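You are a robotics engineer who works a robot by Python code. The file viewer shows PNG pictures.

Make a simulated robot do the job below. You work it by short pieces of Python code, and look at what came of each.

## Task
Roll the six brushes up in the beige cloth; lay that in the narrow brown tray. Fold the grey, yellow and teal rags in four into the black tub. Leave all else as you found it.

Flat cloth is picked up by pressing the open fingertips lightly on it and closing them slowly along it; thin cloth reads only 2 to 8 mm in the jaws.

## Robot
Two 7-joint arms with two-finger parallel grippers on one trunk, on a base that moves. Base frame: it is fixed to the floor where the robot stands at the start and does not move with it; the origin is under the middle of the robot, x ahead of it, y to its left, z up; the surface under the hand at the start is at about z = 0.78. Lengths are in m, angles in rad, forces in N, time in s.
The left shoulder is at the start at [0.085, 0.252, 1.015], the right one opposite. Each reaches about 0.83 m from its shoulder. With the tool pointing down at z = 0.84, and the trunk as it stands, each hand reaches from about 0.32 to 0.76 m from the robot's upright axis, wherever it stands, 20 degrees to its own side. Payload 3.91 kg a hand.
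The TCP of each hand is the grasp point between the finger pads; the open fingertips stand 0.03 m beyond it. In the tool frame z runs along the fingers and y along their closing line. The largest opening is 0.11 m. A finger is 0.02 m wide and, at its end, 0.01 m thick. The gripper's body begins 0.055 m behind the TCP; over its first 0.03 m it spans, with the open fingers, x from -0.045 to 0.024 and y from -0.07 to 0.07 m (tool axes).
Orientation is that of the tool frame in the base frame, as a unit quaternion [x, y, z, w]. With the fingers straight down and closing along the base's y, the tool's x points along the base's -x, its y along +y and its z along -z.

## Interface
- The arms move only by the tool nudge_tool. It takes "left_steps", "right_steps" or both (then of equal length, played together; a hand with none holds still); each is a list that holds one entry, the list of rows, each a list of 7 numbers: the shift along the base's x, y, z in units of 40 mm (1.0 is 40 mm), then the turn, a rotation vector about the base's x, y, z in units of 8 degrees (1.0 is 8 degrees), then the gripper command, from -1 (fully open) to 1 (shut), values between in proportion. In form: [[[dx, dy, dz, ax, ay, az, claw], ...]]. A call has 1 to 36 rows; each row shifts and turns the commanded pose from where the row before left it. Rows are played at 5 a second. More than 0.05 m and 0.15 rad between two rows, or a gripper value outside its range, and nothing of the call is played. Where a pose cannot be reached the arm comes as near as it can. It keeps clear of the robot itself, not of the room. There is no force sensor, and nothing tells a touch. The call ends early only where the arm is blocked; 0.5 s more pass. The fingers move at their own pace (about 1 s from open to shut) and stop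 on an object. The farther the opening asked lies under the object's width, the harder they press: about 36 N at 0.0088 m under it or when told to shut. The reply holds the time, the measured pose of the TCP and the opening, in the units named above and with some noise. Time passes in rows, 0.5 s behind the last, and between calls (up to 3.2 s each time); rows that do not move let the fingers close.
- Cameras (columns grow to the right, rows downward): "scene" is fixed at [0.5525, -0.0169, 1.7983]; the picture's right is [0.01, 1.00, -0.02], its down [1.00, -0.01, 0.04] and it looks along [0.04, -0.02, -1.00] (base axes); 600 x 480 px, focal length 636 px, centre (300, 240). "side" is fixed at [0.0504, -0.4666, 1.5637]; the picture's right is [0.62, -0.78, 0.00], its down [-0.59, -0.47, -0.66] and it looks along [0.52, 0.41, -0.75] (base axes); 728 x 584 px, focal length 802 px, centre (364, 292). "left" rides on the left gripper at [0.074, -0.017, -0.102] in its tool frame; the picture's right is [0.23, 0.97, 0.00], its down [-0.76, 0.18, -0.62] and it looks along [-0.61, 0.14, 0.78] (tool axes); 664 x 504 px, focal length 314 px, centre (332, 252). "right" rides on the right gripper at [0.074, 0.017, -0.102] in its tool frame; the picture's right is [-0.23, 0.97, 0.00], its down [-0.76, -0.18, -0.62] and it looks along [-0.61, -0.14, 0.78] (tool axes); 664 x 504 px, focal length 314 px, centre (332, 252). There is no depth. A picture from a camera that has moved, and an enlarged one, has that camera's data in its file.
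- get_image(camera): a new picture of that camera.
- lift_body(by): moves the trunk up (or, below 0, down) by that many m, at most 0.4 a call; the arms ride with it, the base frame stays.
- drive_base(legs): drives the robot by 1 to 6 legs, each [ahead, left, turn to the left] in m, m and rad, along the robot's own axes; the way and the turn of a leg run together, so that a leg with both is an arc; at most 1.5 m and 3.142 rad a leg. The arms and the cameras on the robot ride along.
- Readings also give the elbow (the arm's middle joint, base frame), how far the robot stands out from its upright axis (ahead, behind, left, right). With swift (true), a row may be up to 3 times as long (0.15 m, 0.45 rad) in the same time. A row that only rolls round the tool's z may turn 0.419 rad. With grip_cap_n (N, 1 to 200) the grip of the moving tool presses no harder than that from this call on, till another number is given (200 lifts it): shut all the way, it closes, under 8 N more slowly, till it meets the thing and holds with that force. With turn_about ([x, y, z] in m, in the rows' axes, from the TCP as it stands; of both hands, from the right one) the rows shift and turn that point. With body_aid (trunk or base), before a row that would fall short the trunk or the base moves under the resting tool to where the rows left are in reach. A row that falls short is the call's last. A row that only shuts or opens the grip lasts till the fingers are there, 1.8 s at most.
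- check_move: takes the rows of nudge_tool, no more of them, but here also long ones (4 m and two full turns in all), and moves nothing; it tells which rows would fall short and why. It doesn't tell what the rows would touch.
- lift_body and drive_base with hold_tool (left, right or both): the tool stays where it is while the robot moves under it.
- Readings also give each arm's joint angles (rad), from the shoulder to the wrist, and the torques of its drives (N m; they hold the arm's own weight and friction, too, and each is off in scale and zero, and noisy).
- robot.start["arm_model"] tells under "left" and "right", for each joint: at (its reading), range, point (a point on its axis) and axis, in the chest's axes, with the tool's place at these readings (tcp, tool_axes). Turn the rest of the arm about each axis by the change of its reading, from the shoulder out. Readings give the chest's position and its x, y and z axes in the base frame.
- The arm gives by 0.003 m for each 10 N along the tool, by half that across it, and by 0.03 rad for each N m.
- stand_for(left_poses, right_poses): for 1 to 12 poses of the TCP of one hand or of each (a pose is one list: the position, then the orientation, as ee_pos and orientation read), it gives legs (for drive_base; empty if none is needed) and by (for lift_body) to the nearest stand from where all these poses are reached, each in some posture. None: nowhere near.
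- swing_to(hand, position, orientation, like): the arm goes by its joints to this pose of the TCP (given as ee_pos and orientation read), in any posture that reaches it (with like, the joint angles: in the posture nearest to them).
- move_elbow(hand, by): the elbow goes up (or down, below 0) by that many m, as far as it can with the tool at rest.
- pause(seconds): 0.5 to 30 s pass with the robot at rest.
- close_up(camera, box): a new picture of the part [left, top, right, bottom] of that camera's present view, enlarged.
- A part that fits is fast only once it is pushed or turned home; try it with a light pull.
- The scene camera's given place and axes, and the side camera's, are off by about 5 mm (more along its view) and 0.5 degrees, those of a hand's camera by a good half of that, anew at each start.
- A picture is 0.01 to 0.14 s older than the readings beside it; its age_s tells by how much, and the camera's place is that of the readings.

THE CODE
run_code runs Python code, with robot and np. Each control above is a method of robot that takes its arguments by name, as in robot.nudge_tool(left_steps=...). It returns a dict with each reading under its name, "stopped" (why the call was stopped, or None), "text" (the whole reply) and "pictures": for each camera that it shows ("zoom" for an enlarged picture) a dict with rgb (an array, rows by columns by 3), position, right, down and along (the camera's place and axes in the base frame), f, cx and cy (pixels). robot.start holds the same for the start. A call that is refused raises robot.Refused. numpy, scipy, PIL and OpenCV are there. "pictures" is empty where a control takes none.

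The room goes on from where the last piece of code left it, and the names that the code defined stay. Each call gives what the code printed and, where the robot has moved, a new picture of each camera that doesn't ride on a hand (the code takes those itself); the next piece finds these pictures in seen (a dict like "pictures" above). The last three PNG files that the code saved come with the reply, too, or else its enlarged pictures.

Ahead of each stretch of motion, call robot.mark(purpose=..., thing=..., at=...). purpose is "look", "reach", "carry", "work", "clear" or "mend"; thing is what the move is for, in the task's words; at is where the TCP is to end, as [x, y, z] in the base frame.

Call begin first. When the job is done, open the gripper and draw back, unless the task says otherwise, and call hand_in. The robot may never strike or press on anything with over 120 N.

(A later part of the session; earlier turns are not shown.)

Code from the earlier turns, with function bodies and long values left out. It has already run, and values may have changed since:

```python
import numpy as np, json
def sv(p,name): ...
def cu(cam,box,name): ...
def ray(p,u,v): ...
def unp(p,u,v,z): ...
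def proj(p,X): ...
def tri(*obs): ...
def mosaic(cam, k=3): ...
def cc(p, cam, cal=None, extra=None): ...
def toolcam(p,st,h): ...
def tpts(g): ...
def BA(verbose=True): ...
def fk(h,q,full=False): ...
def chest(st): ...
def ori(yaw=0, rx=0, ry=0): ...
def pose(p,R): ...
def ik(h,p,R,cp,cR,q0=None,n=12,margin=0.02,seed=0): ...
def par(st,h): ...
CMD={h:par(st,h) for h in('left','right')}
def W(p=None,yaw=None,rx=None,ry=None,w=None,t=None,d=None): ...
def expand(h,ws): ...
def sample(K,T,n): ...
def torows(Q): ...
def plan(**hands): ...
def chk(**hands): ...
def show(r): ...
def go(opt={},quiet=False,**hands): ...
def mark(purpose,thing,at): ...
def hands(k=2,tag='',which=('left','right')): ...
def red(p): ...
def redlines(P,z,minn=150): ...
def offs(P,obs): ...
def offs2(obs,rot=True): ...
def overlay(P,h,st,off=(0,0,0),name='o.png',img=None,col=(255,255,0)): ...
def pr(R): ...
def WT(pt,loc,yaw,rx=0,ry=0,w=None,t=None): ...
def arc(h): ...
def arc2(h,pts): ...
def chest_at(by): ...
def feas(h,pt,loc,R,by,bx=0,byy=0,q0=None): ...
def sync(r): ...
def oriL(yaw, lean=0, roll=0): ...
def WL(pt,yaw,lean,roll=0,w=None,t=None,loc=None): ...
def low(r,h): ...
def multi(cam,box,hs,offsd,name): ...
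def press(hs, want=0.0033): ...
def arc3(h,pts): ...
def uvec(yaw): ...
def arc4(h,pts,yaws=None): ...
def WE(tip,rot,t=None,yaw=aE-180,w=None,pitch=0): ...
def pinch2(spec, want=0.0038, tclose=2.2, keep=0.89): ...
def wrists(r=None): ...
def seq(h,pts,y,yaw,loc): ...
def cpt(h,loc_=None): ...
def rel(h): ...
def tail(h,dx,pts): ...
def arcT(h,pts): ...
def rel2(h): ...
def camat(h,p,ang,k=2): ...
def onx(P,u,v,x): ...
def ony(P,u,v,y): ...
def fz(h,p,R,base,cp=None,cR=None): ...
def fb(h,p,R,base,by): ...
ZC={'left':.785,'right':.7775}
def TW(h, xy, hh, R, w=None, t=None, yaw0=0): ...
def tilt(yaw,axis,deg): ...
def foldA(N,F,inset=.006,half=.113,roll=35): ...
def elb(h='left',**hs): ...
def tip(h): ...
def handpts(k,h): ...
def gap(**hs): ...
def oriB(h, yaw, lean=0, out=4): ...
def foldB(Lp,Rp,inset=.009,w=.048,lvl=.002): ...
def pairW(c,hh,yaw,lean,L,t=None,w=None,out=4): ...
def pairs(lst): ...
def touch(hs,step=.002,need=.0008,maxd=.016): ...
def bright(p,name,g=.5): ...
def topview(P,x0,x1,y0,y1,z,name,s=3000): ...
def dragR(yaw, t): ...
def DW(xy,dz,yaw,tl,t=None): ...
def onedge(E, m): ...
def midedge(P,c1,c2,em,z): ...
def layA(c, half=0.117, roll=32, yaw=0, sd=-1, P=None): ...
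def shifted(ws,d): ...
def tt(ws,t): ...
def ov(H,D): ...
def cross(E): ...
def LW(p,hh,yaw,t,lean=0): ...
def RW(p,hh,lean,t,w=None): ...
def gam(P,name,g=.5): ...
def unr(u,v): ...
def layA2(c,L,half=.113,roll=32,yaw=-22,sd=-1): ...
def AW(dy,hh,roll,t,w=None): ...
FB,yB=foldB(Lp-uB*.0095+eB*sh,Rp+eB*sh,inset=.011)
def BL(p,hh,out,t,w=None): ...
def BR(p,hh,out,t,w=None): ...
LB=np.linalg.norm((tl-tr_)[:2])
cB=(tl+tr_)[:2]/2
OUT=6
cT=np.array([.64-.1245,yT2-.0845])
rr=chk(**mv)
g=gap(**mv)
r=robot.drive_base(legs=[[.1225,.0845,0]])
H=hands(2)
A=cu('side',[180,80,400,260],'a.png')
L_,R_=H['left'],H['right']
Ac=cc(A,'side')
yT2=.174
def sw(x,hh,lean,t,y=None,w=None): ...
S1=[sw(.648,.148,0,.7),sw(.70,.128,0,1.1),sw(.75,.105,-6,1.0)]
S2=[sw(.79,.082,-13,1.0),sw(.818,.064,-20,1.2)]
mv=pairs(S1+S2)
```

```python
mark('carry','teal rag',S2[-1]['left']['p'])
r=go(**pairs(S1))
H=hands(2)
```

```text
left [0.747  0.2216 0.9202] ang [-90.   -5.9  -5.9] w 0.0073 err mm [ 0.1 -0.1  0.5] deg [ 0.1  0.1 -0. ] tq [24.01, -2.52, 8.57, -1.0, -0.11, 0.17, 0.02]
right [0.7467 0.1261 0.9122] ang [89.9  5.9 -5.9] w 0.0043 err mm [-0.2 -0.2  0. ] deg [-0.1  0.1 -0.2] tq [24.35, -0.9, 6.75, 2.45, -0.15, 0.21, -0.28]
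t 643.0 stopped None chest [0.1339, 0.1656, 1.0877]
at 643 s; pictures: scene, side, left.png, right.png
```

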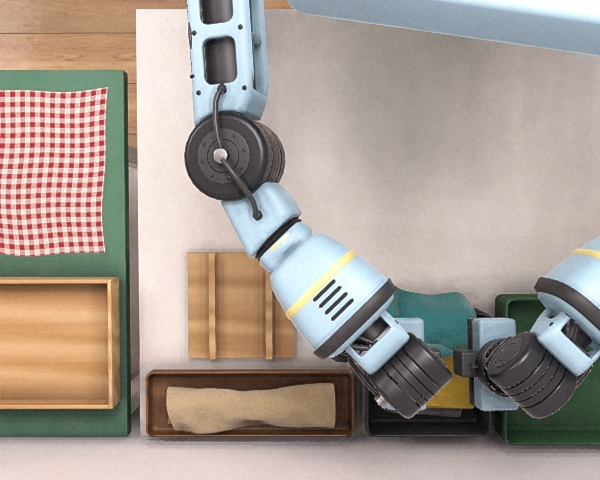

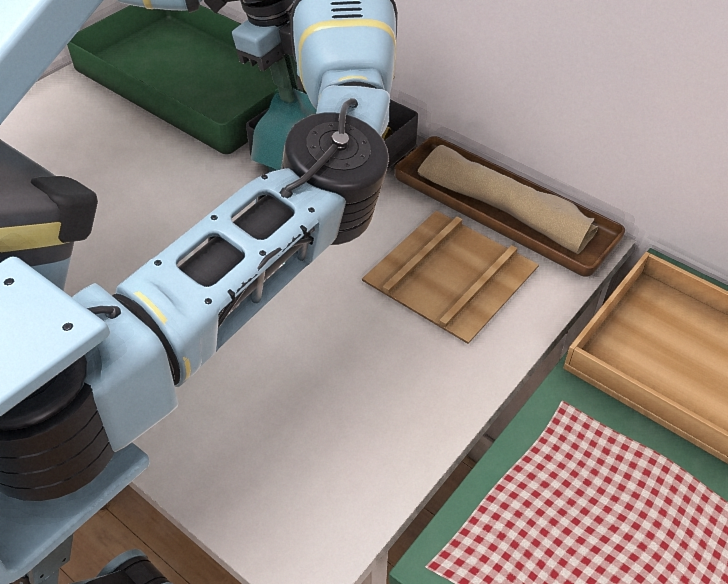

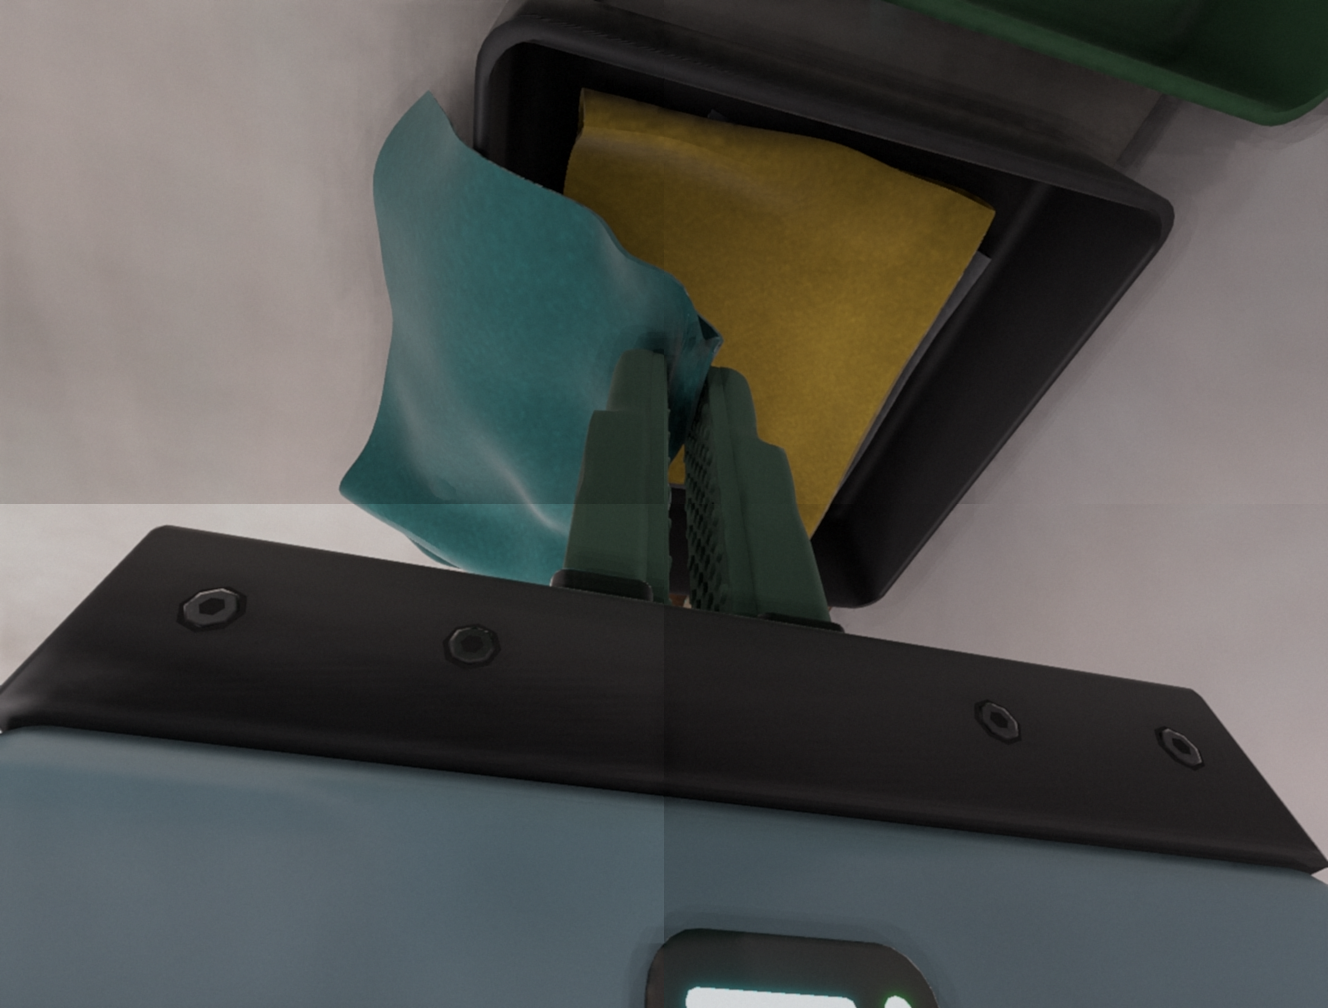

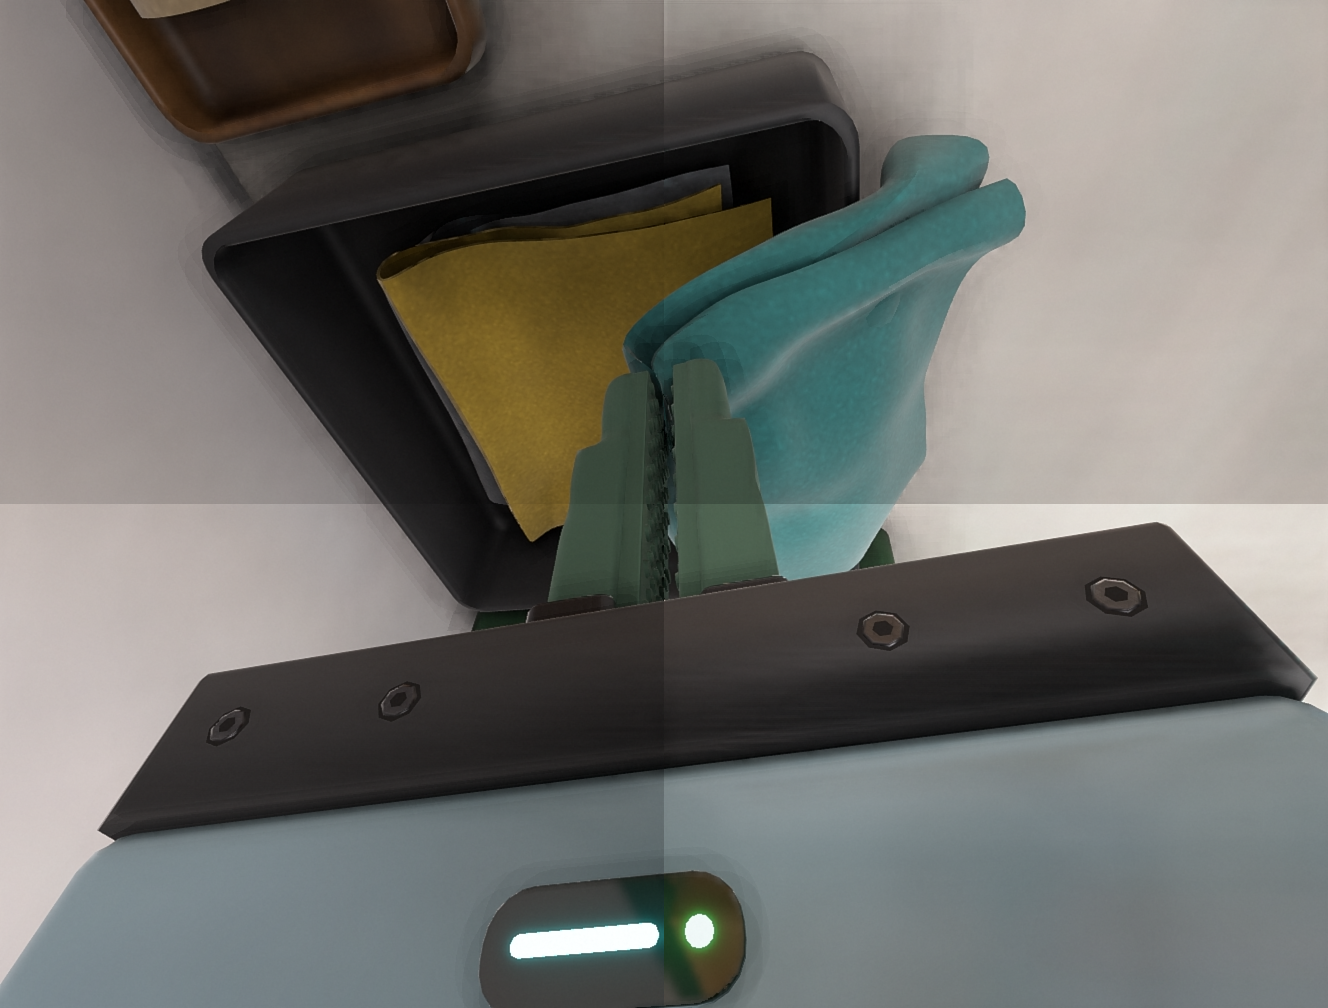

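```python
yT2=.178
S2=[sw(.79,.082,-13,1.0),sw(.82,.062,-20,1.2)]
mv=pairs(S2);rr=chk(**mv);assert 'every row' in rr['text']
r=go(**mv)
H=hands(2)
```

```text
11 rows: every row is in reach
left [0.8099 0.226  0.8751] ang [-90.  -6. -20.] w 0.007 err mm [0.1 0.3 0.1] deg [-0.  0. -0.] tq [24.9, -2.15, 7.43, -0.78, -0.27, 0.36, 0.04]
right [0.809  0.1296 0.8674] ang [ 90.2   6.1 -19.9] w 0.0043 err mm [-0.8 -0.7 -0.1] deg [0.1 0.1 0.2] tq [24.03, -1.27, 5.87, 2.63, -0.3, 0.37, -0.19]
t 645.7 stopped None chest [0.134, 0.1655, 1.0877]
at 646 s; pictures: scene, side, left.png, right.png
```

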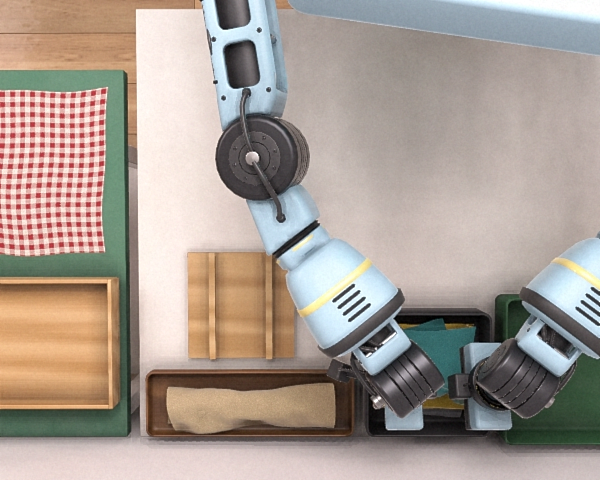

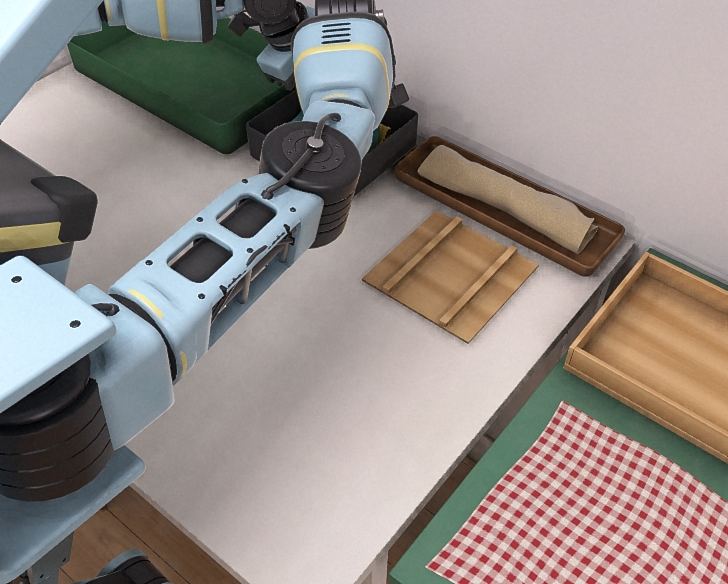

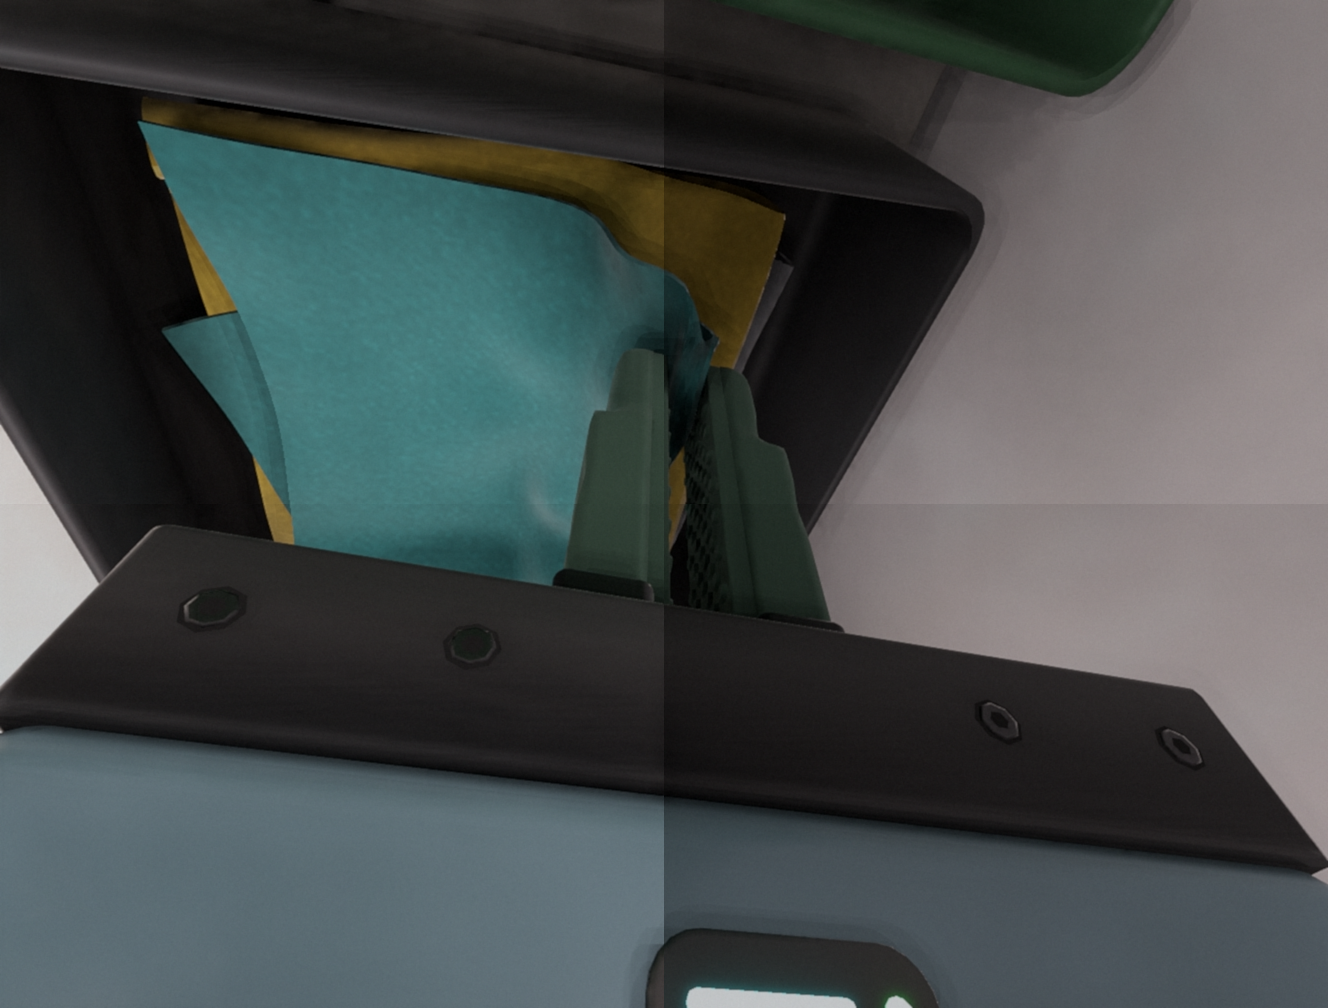

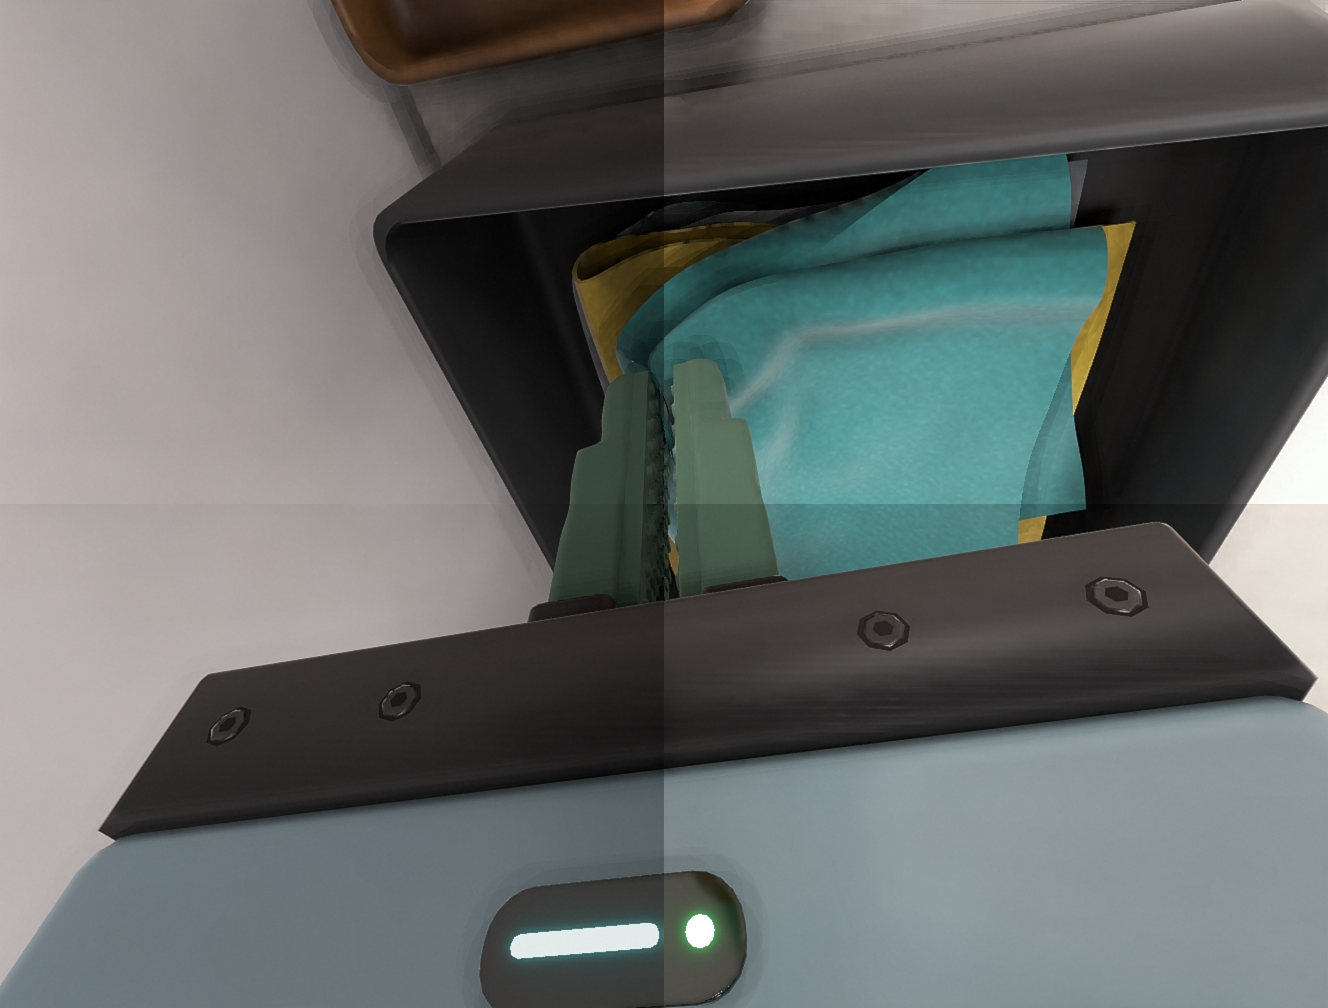

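```python
L_,R_=H['left'],H['right']
print('P',tri((L_,163,329),(R_,1085,509)))
for nm,P,uv in(('B',L_,(138,122)),('top tube end',R_,(1103,226)),('top tube flank',R_,(1100,300)),('low tube end',R_,(1066,155))):print(nm,[unp(P,*uv,z).round(3) for z in(.805,.815,.825)])
def fin(c,hh,yaw,lean,t,w=None):return pairW(c,hh,yaw,lean,LB,t=t,w=w,out=OUT)
m1=pairs([fin([.833,.173],.055,-10,-24,1.3)]);chk(**m1);gap(**m1)
```

```text
P (array([0.7117, 0.2066, 0.7937]), [0.0025, 0.0025])
B [array([0.72 , 0.257, 0.805]), array([0.723, 0.26 , 0.815]), array([0.726, 0.264, 0.825])]
top tube end [array([0.731, 0.113, 0.805]), array([0.733, 0.108, 0.815]), array([0.735, 0.104, 0.825])]
top tube flank [array([0.728, 0.129, 0.805]), array([0.73 , 0.124, 0.815]), array([0.733, 0.118, 0.825])]
low tube end [array([0.74 , 0.099, 0.805]), array([0.741, 0.095, 0.815]), array([0.743, 0.091, 0.825])]
7 rows: every row is in reach
hand gap min 0.018 at 3 of 8
at 646 s; pictures: scene, side
```

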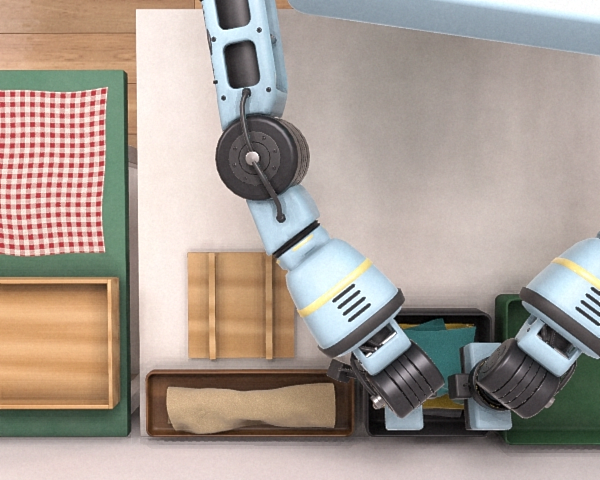

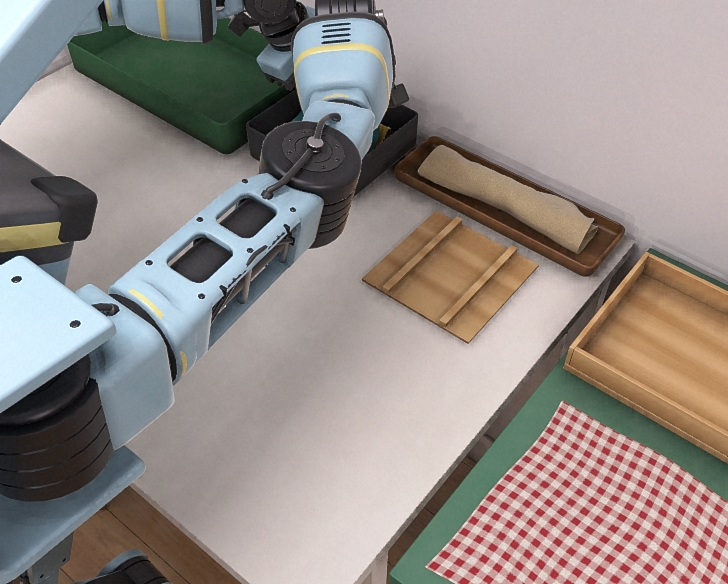

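```python
m1=pairs([fin([.833,.177],.054,-10,-24,1.4)]);rr=chk(**m1);assert 'every row' in rr['text']
r=go(**m1)
H=hands(2)
```

```text
7 rows: every row is in reach
left [0.8294 0.2255 0.8659] ang [-99.1 -10.  -22.9] w 0.0067 err mm [ 0.1 -0.6 -0.4] deg [-0.1 -0.1  0.1] tq [25.27, -1.67, 6.6, -0.49, -0.26, 0.52, 0.05]
right [0.8114 0.1311 0.8582] ang [ 80.9   1.8 -24.7] w 0.0043 err mm [-1.4 -1.1 -0.6] deg [-0.  -0.1 -0. ] tq [24.72, -2.54, 6.21, 1.73, -0.46, 0.29, -0.19]
t 647.4 stopped None chest [0.1339, 0.1655, 1.0874]
at 647 s; pictures: scene, side, left.png, right.png
```

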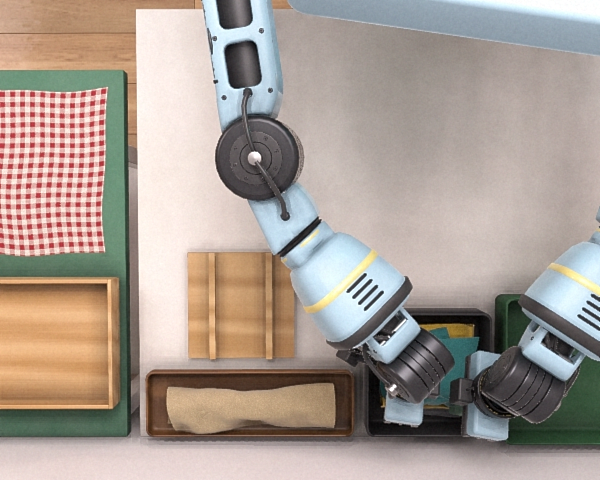

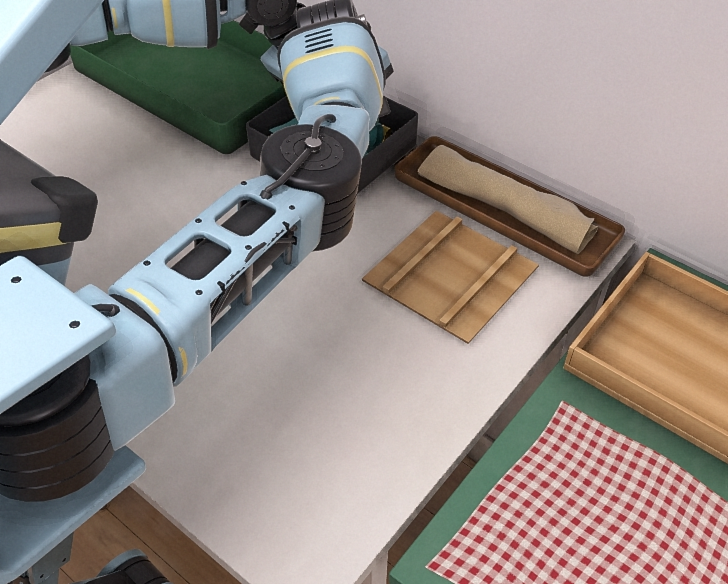

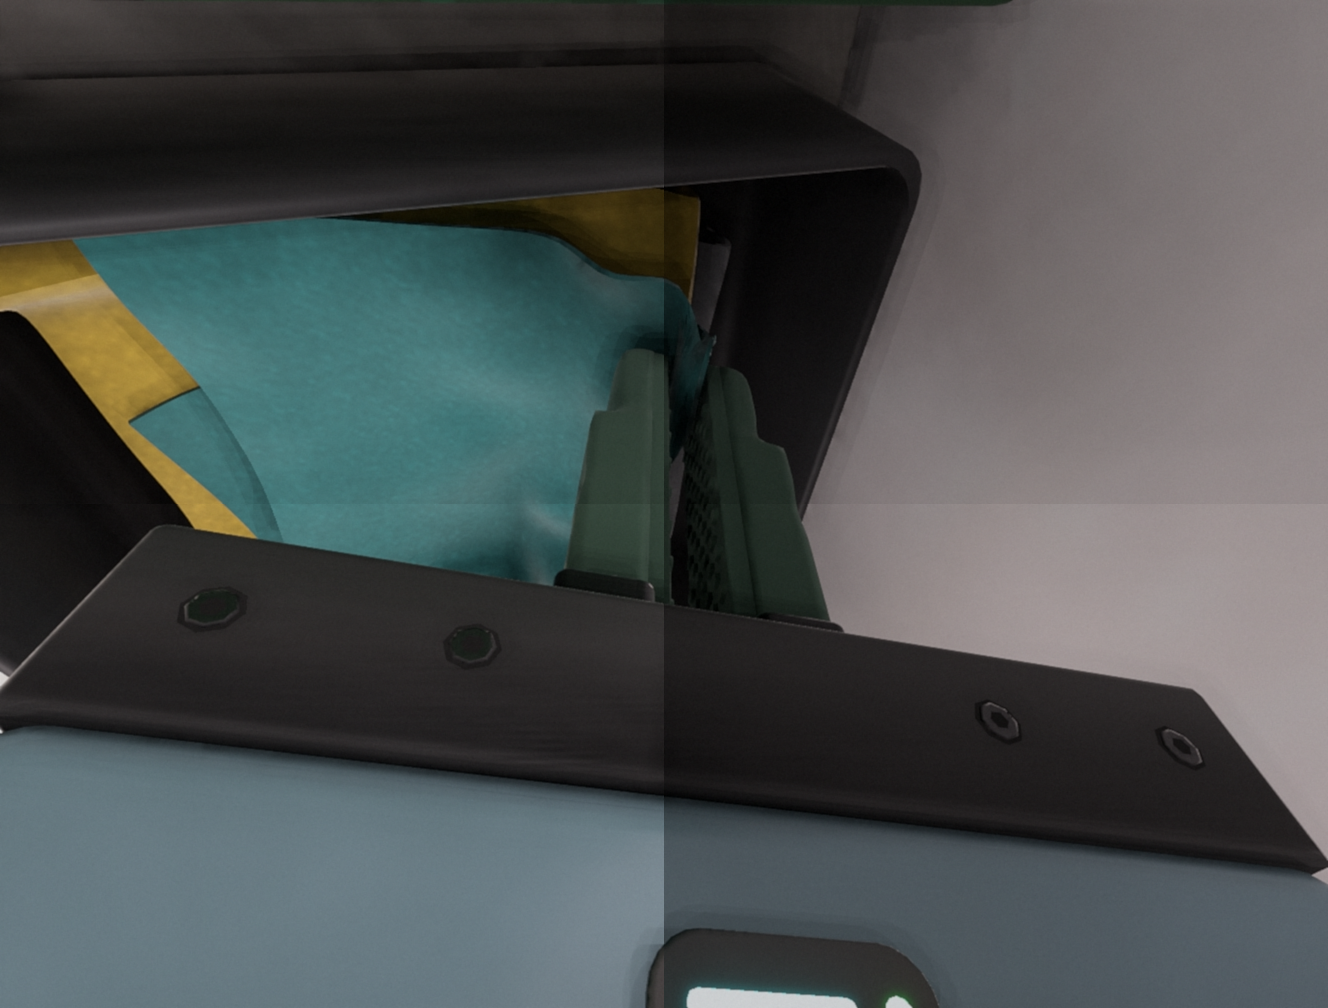

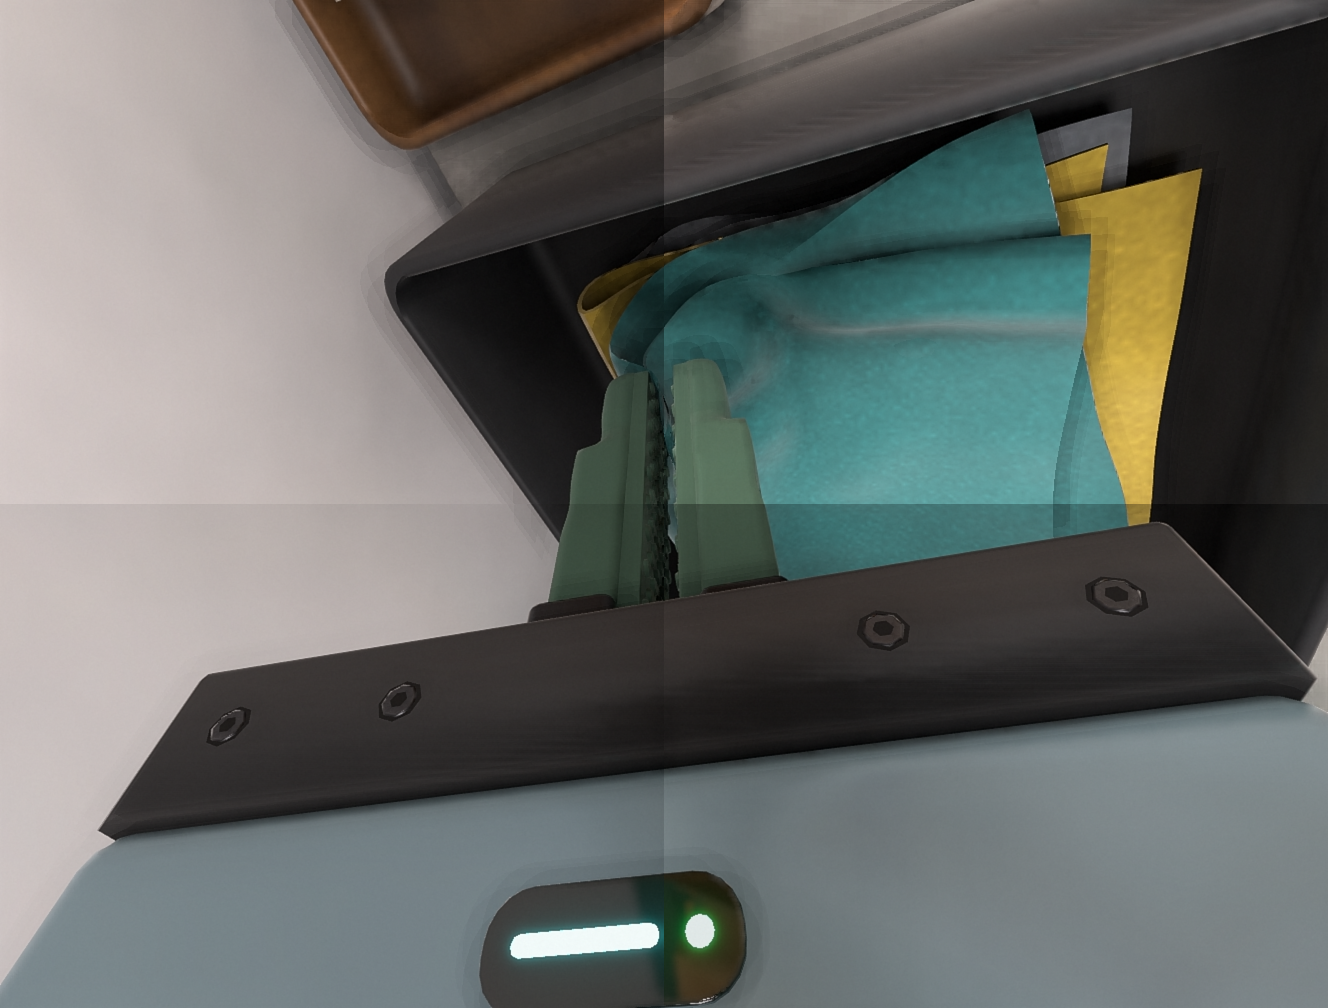

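```python
L_,R_=H['left'],H['right']
for nm,P,uv in(('P',L_,(129,423)),('top near edge',L_,(77,240)),('top near edge2',L_,(200,388)),('top tube end',R_,(1091,235)),('top tube flank',R_,(1087,328)),('low tube end',R_,(1030,111))):print(nm,[unp(P,*uv,z).round(3) for z in(.80,.81,.82)])
A=cu('scene',[355,290,505,440],'a.png')
```

```text
P [array([0.724, 0.213, 0.8  ]), array([0.728, 0.221, 0.81 ]), array([0.733, 0.228, 0.82 ])]
top near edge [array([0.736, 0.255, 0.8  ]), array([0.739, 0.259, 0.81 ]), array([0.743, 0.264, 0.82 ])]
top near edge2 [array([0.741, 0.219, 0.8  ]), array([0.744, 0.226, 0.81 ]), array([0.747, 0.233, 0.82 ])]
top tube end [array([0.739, 0.124, 0.8  ]), array([0.739, 0.119, 0.81 ]), array([0.739, 0.115, 0.82 ])]
top tube flank [array([0.739, 0.144, 0.8  ]), array([0.739, 0.138, 0.81 ]), array([0.74 , 0.132, 0.82 ])]
low tube end [array([0.748, 0.099, 0.8  ]), array([0.748, 0.096, 0.81 ]), array([0.748, 0.093, 0.82 ])]
at 647 s; pictures: a.png
```

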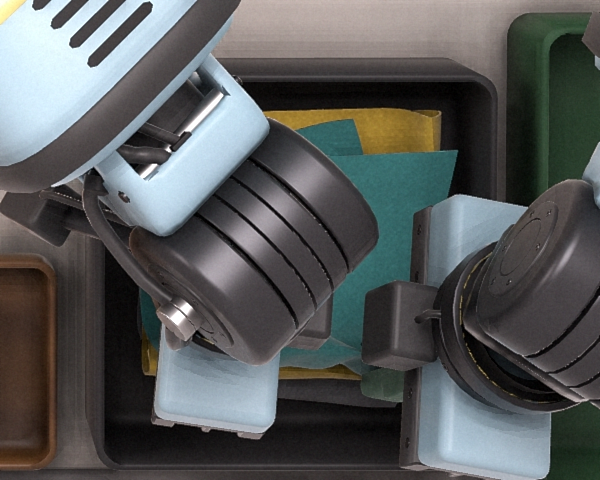

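```python
mv=pairs([fin([.837,.177],.055,-10,-24,.8,w=.022),fin([.838,.177],.088,-9,-22,.8),pairW([.80,.18],.135,-3,-10,.115,t=1.1,out=5)])
rr=chk(**mv);g=gap(**mv);assert 'every row' in rr['text']
mark('clear','teal rag',mv['left'][-1]['p'])
r=go(**mv)
H=hands(2)
```

```text
14 rows: every row is in reach
hand gap min 0.018 at 6 of 15
left [0.7979 0.24   0.9499] ang [-92.8  -5.5  -9.8] w 0.0224 err mm [-0.1 -0.3  0.5] deg [ 0.  -0.   0.2] tq [25.04, -2.22, 5.71, -0.49, -0.13, 0.22, -0.03]
right [0.791  0.119  0.9421] ang [ 87.2   4.7 -10.4] w 0.0224 err mm [-0.7 -1.2  0.2] deg [ 0.2 -0.2  0.2] tq [24.66, -0.97, 4.85, 2.03, -0.22, 0.26, -0.21]
t 650.7 stopped None chest [0.134, 0.1653, 1.0874]
at 651 s; pictures: scene, side, left.png, right.png
```

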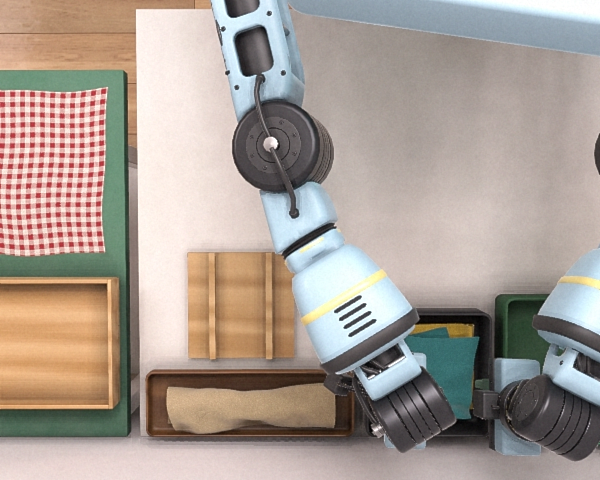

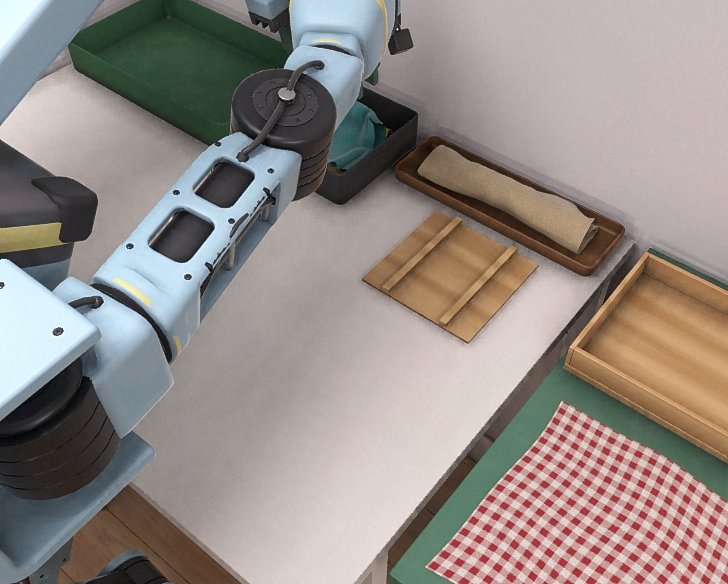

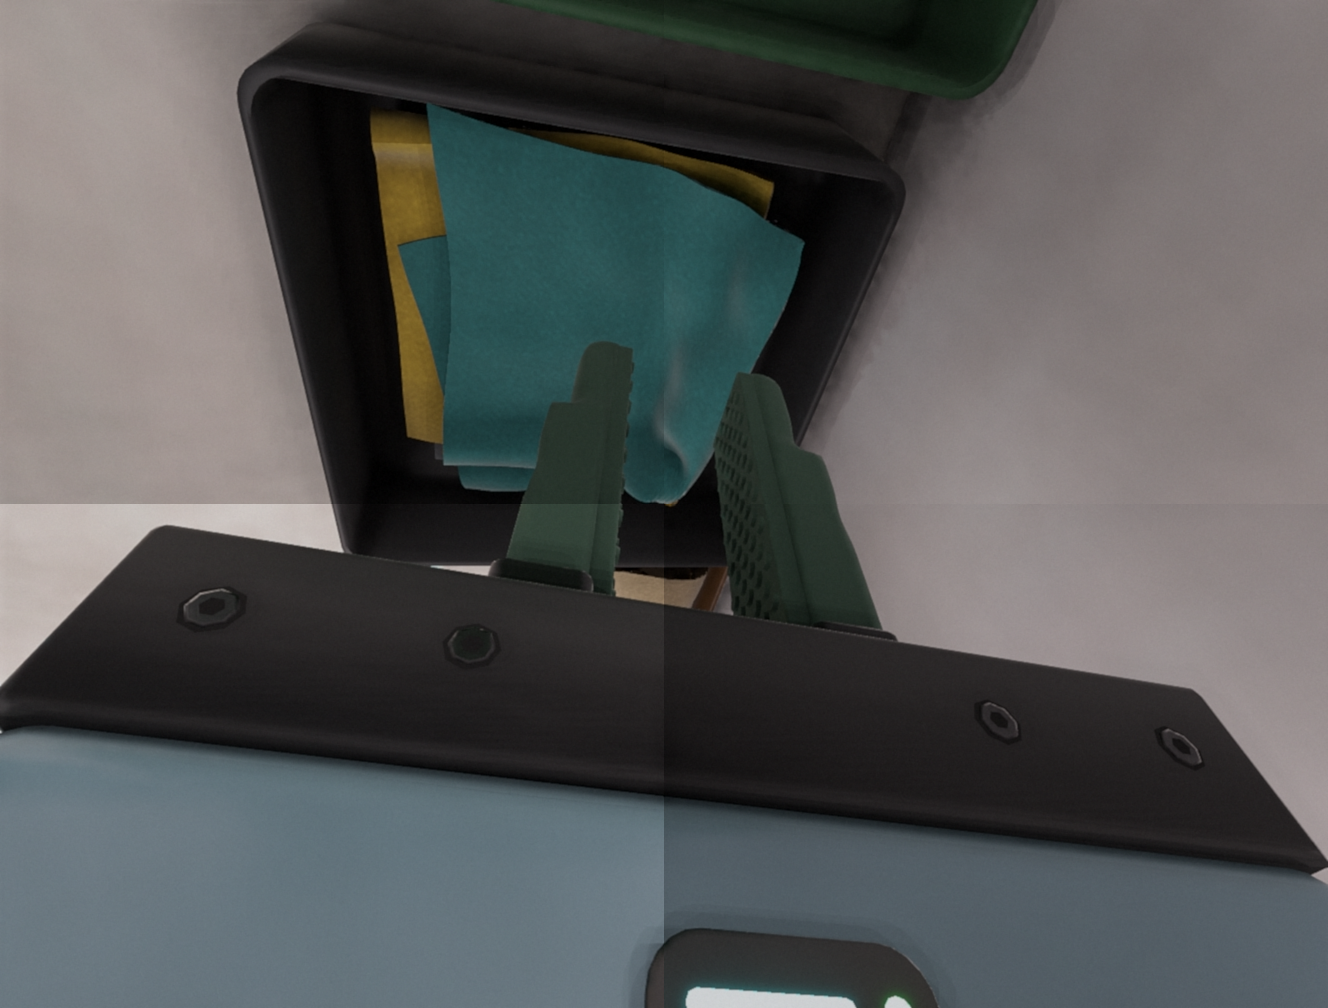

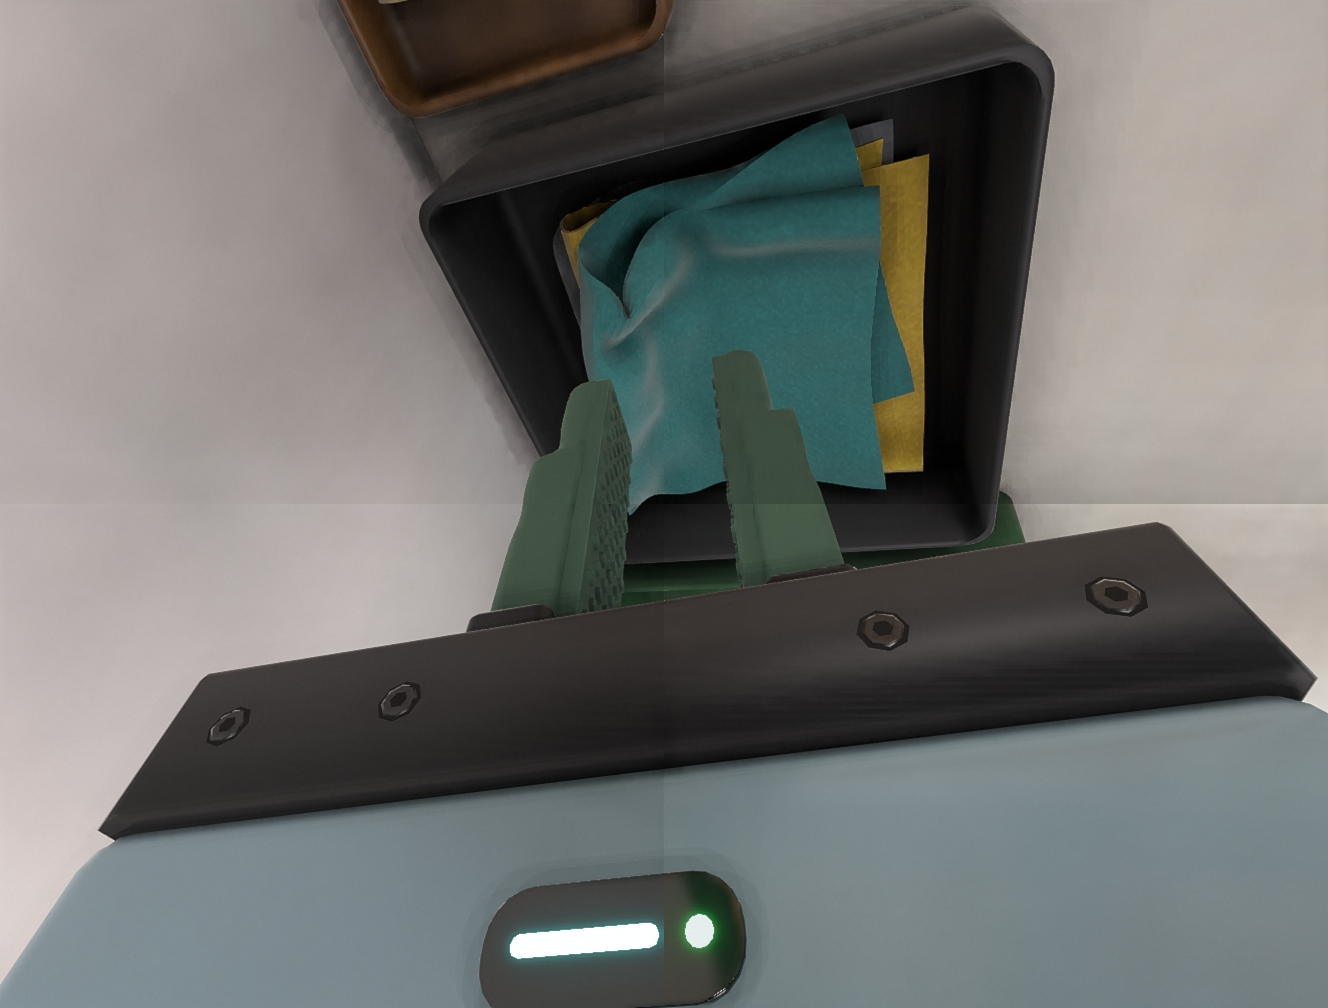

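```python
L_,R_=H['left'],H['right'];TT=H
for nm,a,b in(('B',(427,104),(885,489)),('P',(399,245),(913,392)),('fold L',(804,243),(633,514)),('top tube end',(443,463),(880,225)),('low tube end',(465,487),(852,135)),('yelNL',(371,113),(923,470))):print(nm,tri((L_,*a),(R_,*b)))
A=cu('side',[310,85,430,195],'a.png');B=cu('right',[265,45,475,205],'b.png');C=cu('left',[190,140,400,275],'c.png')
```

```text
B (array([0.7402, 0.2629, 0.8035]), [0.0018, 0.0018])
P (array([0.726 , 0.2132, 0.7963]), [0.0019, 0.0019])
fold L (array([0.8644, 0.2438, 0.8251]), [0.0027, 0.0027])
top tube end (array([0.7383, 0.1276, 0.8211]), [0.0014, 0.0014])
low tube end (array([0.7452, 0.1026, 0.8099]), [0.0007, 0.0007])
yelNL (array([0.7225, 0.2568, 0.7994]), [0.0018, 0.0018])
at 651 s; pictures: a.png, b.png, c.png
```

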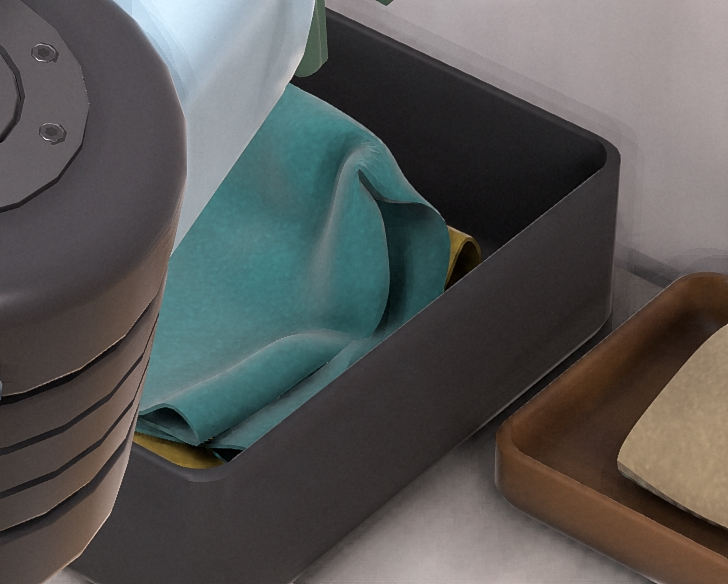

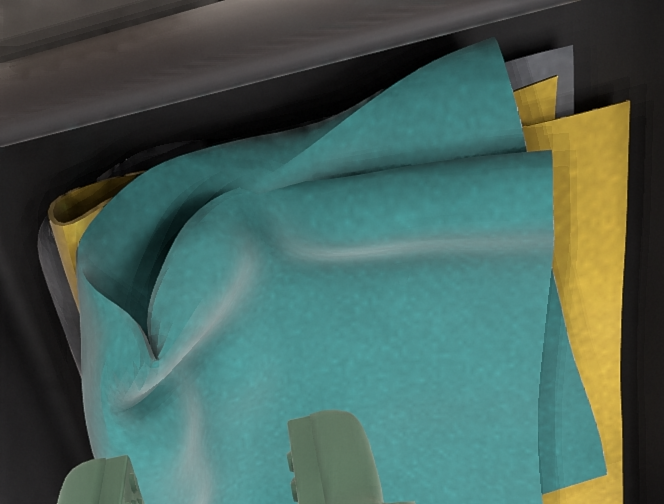

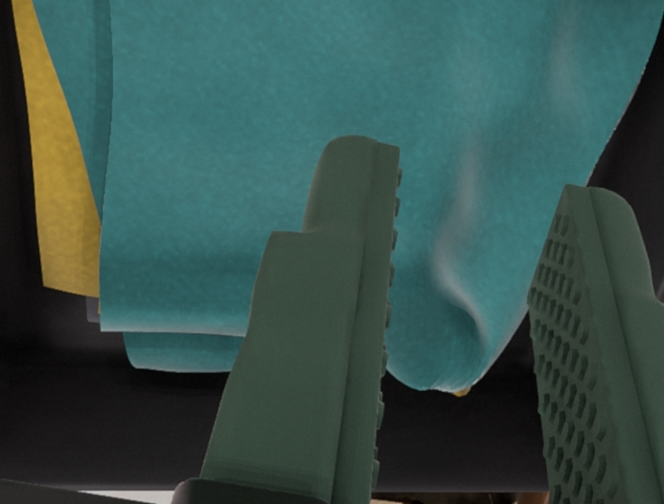

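```python
Ac=cc(A,'side')
print('cusp',tri((Ac,359,172),(B,156,359)),'kink',tri((Ac,368,337),(B,255,192)),'top tube corner',tri((Ac,197,444),(B,552,151)),'tube top',tri((Ac,170,406),(B,552,205)),'flank',tri((Ac,137,413),(B,552,268)))
print('yel FR',tri((Ac,470,236),(B,52,215)),'low bend',tri((Ac,440,212),(B,82,268)))
def RT(x,y,z,lean,t,w=None,out=4):return TW('right',[x,y],z-ZC['right'],oriB('right',0,lean,out),t=t,w=w,yaw0=90)
lw=[W([.70,.33,.98],yaw=-75,rx=-3,ry=-4,w=.06,t=2.0)]
st=[RT(.795,.14,.875,-22,1.0,w=0),RT(.812,.14,.853,-28,.6),RT(.84,.137,.843,-35,.9),RT(.858,.135,.826,-38,.9)]
chk(left=lw,right=st);gap(left=lw,right=st);elb(left=lw)
```

```text
cusp (array([0.8219, 0.1312, 0.8457]), [0.0008, 0.0008]) kink (array([0.8006, 0.113 , 0.8106]), [0.0006, 0.0006]) top tube corner (array([0.7379, 0.1215, 0.8079]), [0.0013, 0.0013]) tube top (array([0.7386, 0.1304, 0.8157]), [0.0022, 0.0022]) flank (array([0.7394, 0.1461, 0.806 ]), [0.0002, 0.0002])
yel FR (array([0.8403, 0.1047, 0.8254]), [0.0016, 0.0016]) low bend (array([0.8361, 0.1137, 0.832 ]), [0.0004, 0.0004])
17 rows: every row is in reach
hand gap min 0.041 at 0 of 18
left elbow y max 0.542 end [0.459 0.542 1.12 ] z min 1.106 wrist y max 0.34
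at 651 s; pictures: scene, side
```

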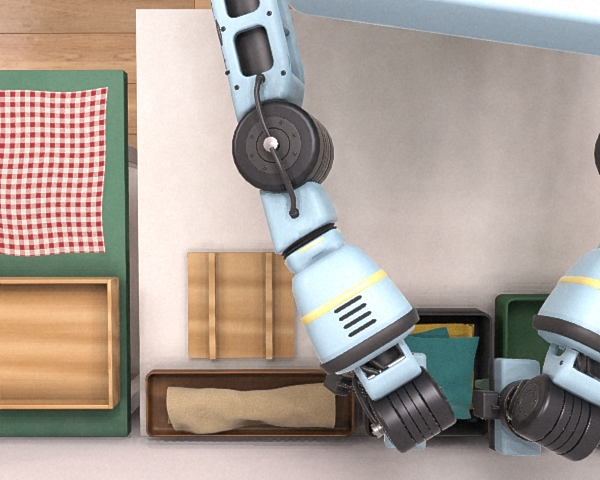

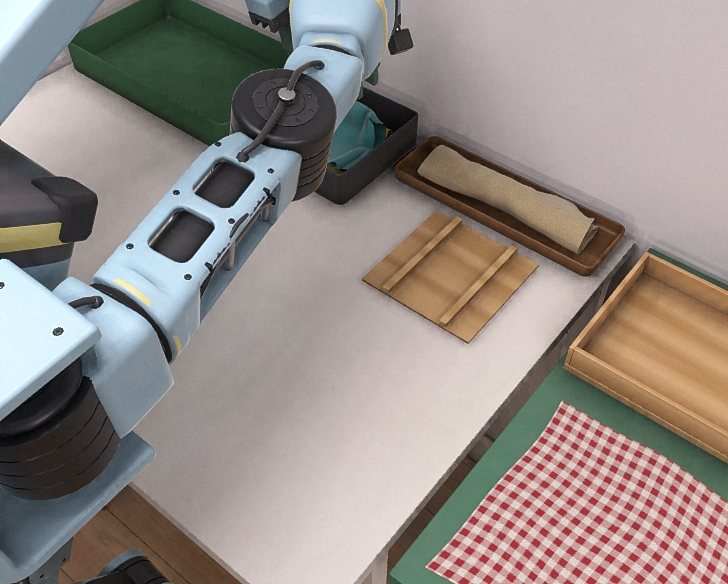

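```python
st=[RT(.792,.138,.866,-22,1.0,w=0),RT(.802,.138,.84,-28,.7),RT(.83,.137,.835,-34,.9),RT(.853,.136,.823,-38,.9),RT(.855,.136,.815,-38,.6),RT(.852,.136,.845,-36,.6),RT(.80,.145,.895,-18,1.0)]
rr=chk(left=lw,right=st);g=gap(left=lw,right=st);assert 'every row' in rr['text'] and g>.03
mark('mend','teal rag',st[4]['p'])
r=go(left=lw,right=st)
H=hands(2);A=cu('side',[280,75,430,205],'a.png')
```

```text
29 rows: every row is in reach
hand gap min 0.041 at 0 of 30
left [0.7001 0.3297 0.9804] ang [-74.8  -3.2  -3.9] w 0.0594 err mm [ 0.1 -0.3  0.4] deg [-0.2  0.1  0.1] tq [22.04, -2.3, 9.82, -1.45, -0.1, 0.12, -0.01]
right [0.7902 0.1418 0.9239] ang [ 89.9   3.8 -18.2] w 0.0 err mm [-0.6 -1.1  0.4] deg [-0.1 -0.1 -0.2] tq [25.23, -0.9, 6.51, 2.4, -0.31, 0.13, -0.23]
t 656.7 stopped None chest [0.134, 0.1656, 1.0874]
at 657 s; pictures: scene, side, left.png, right.png, a.png
```

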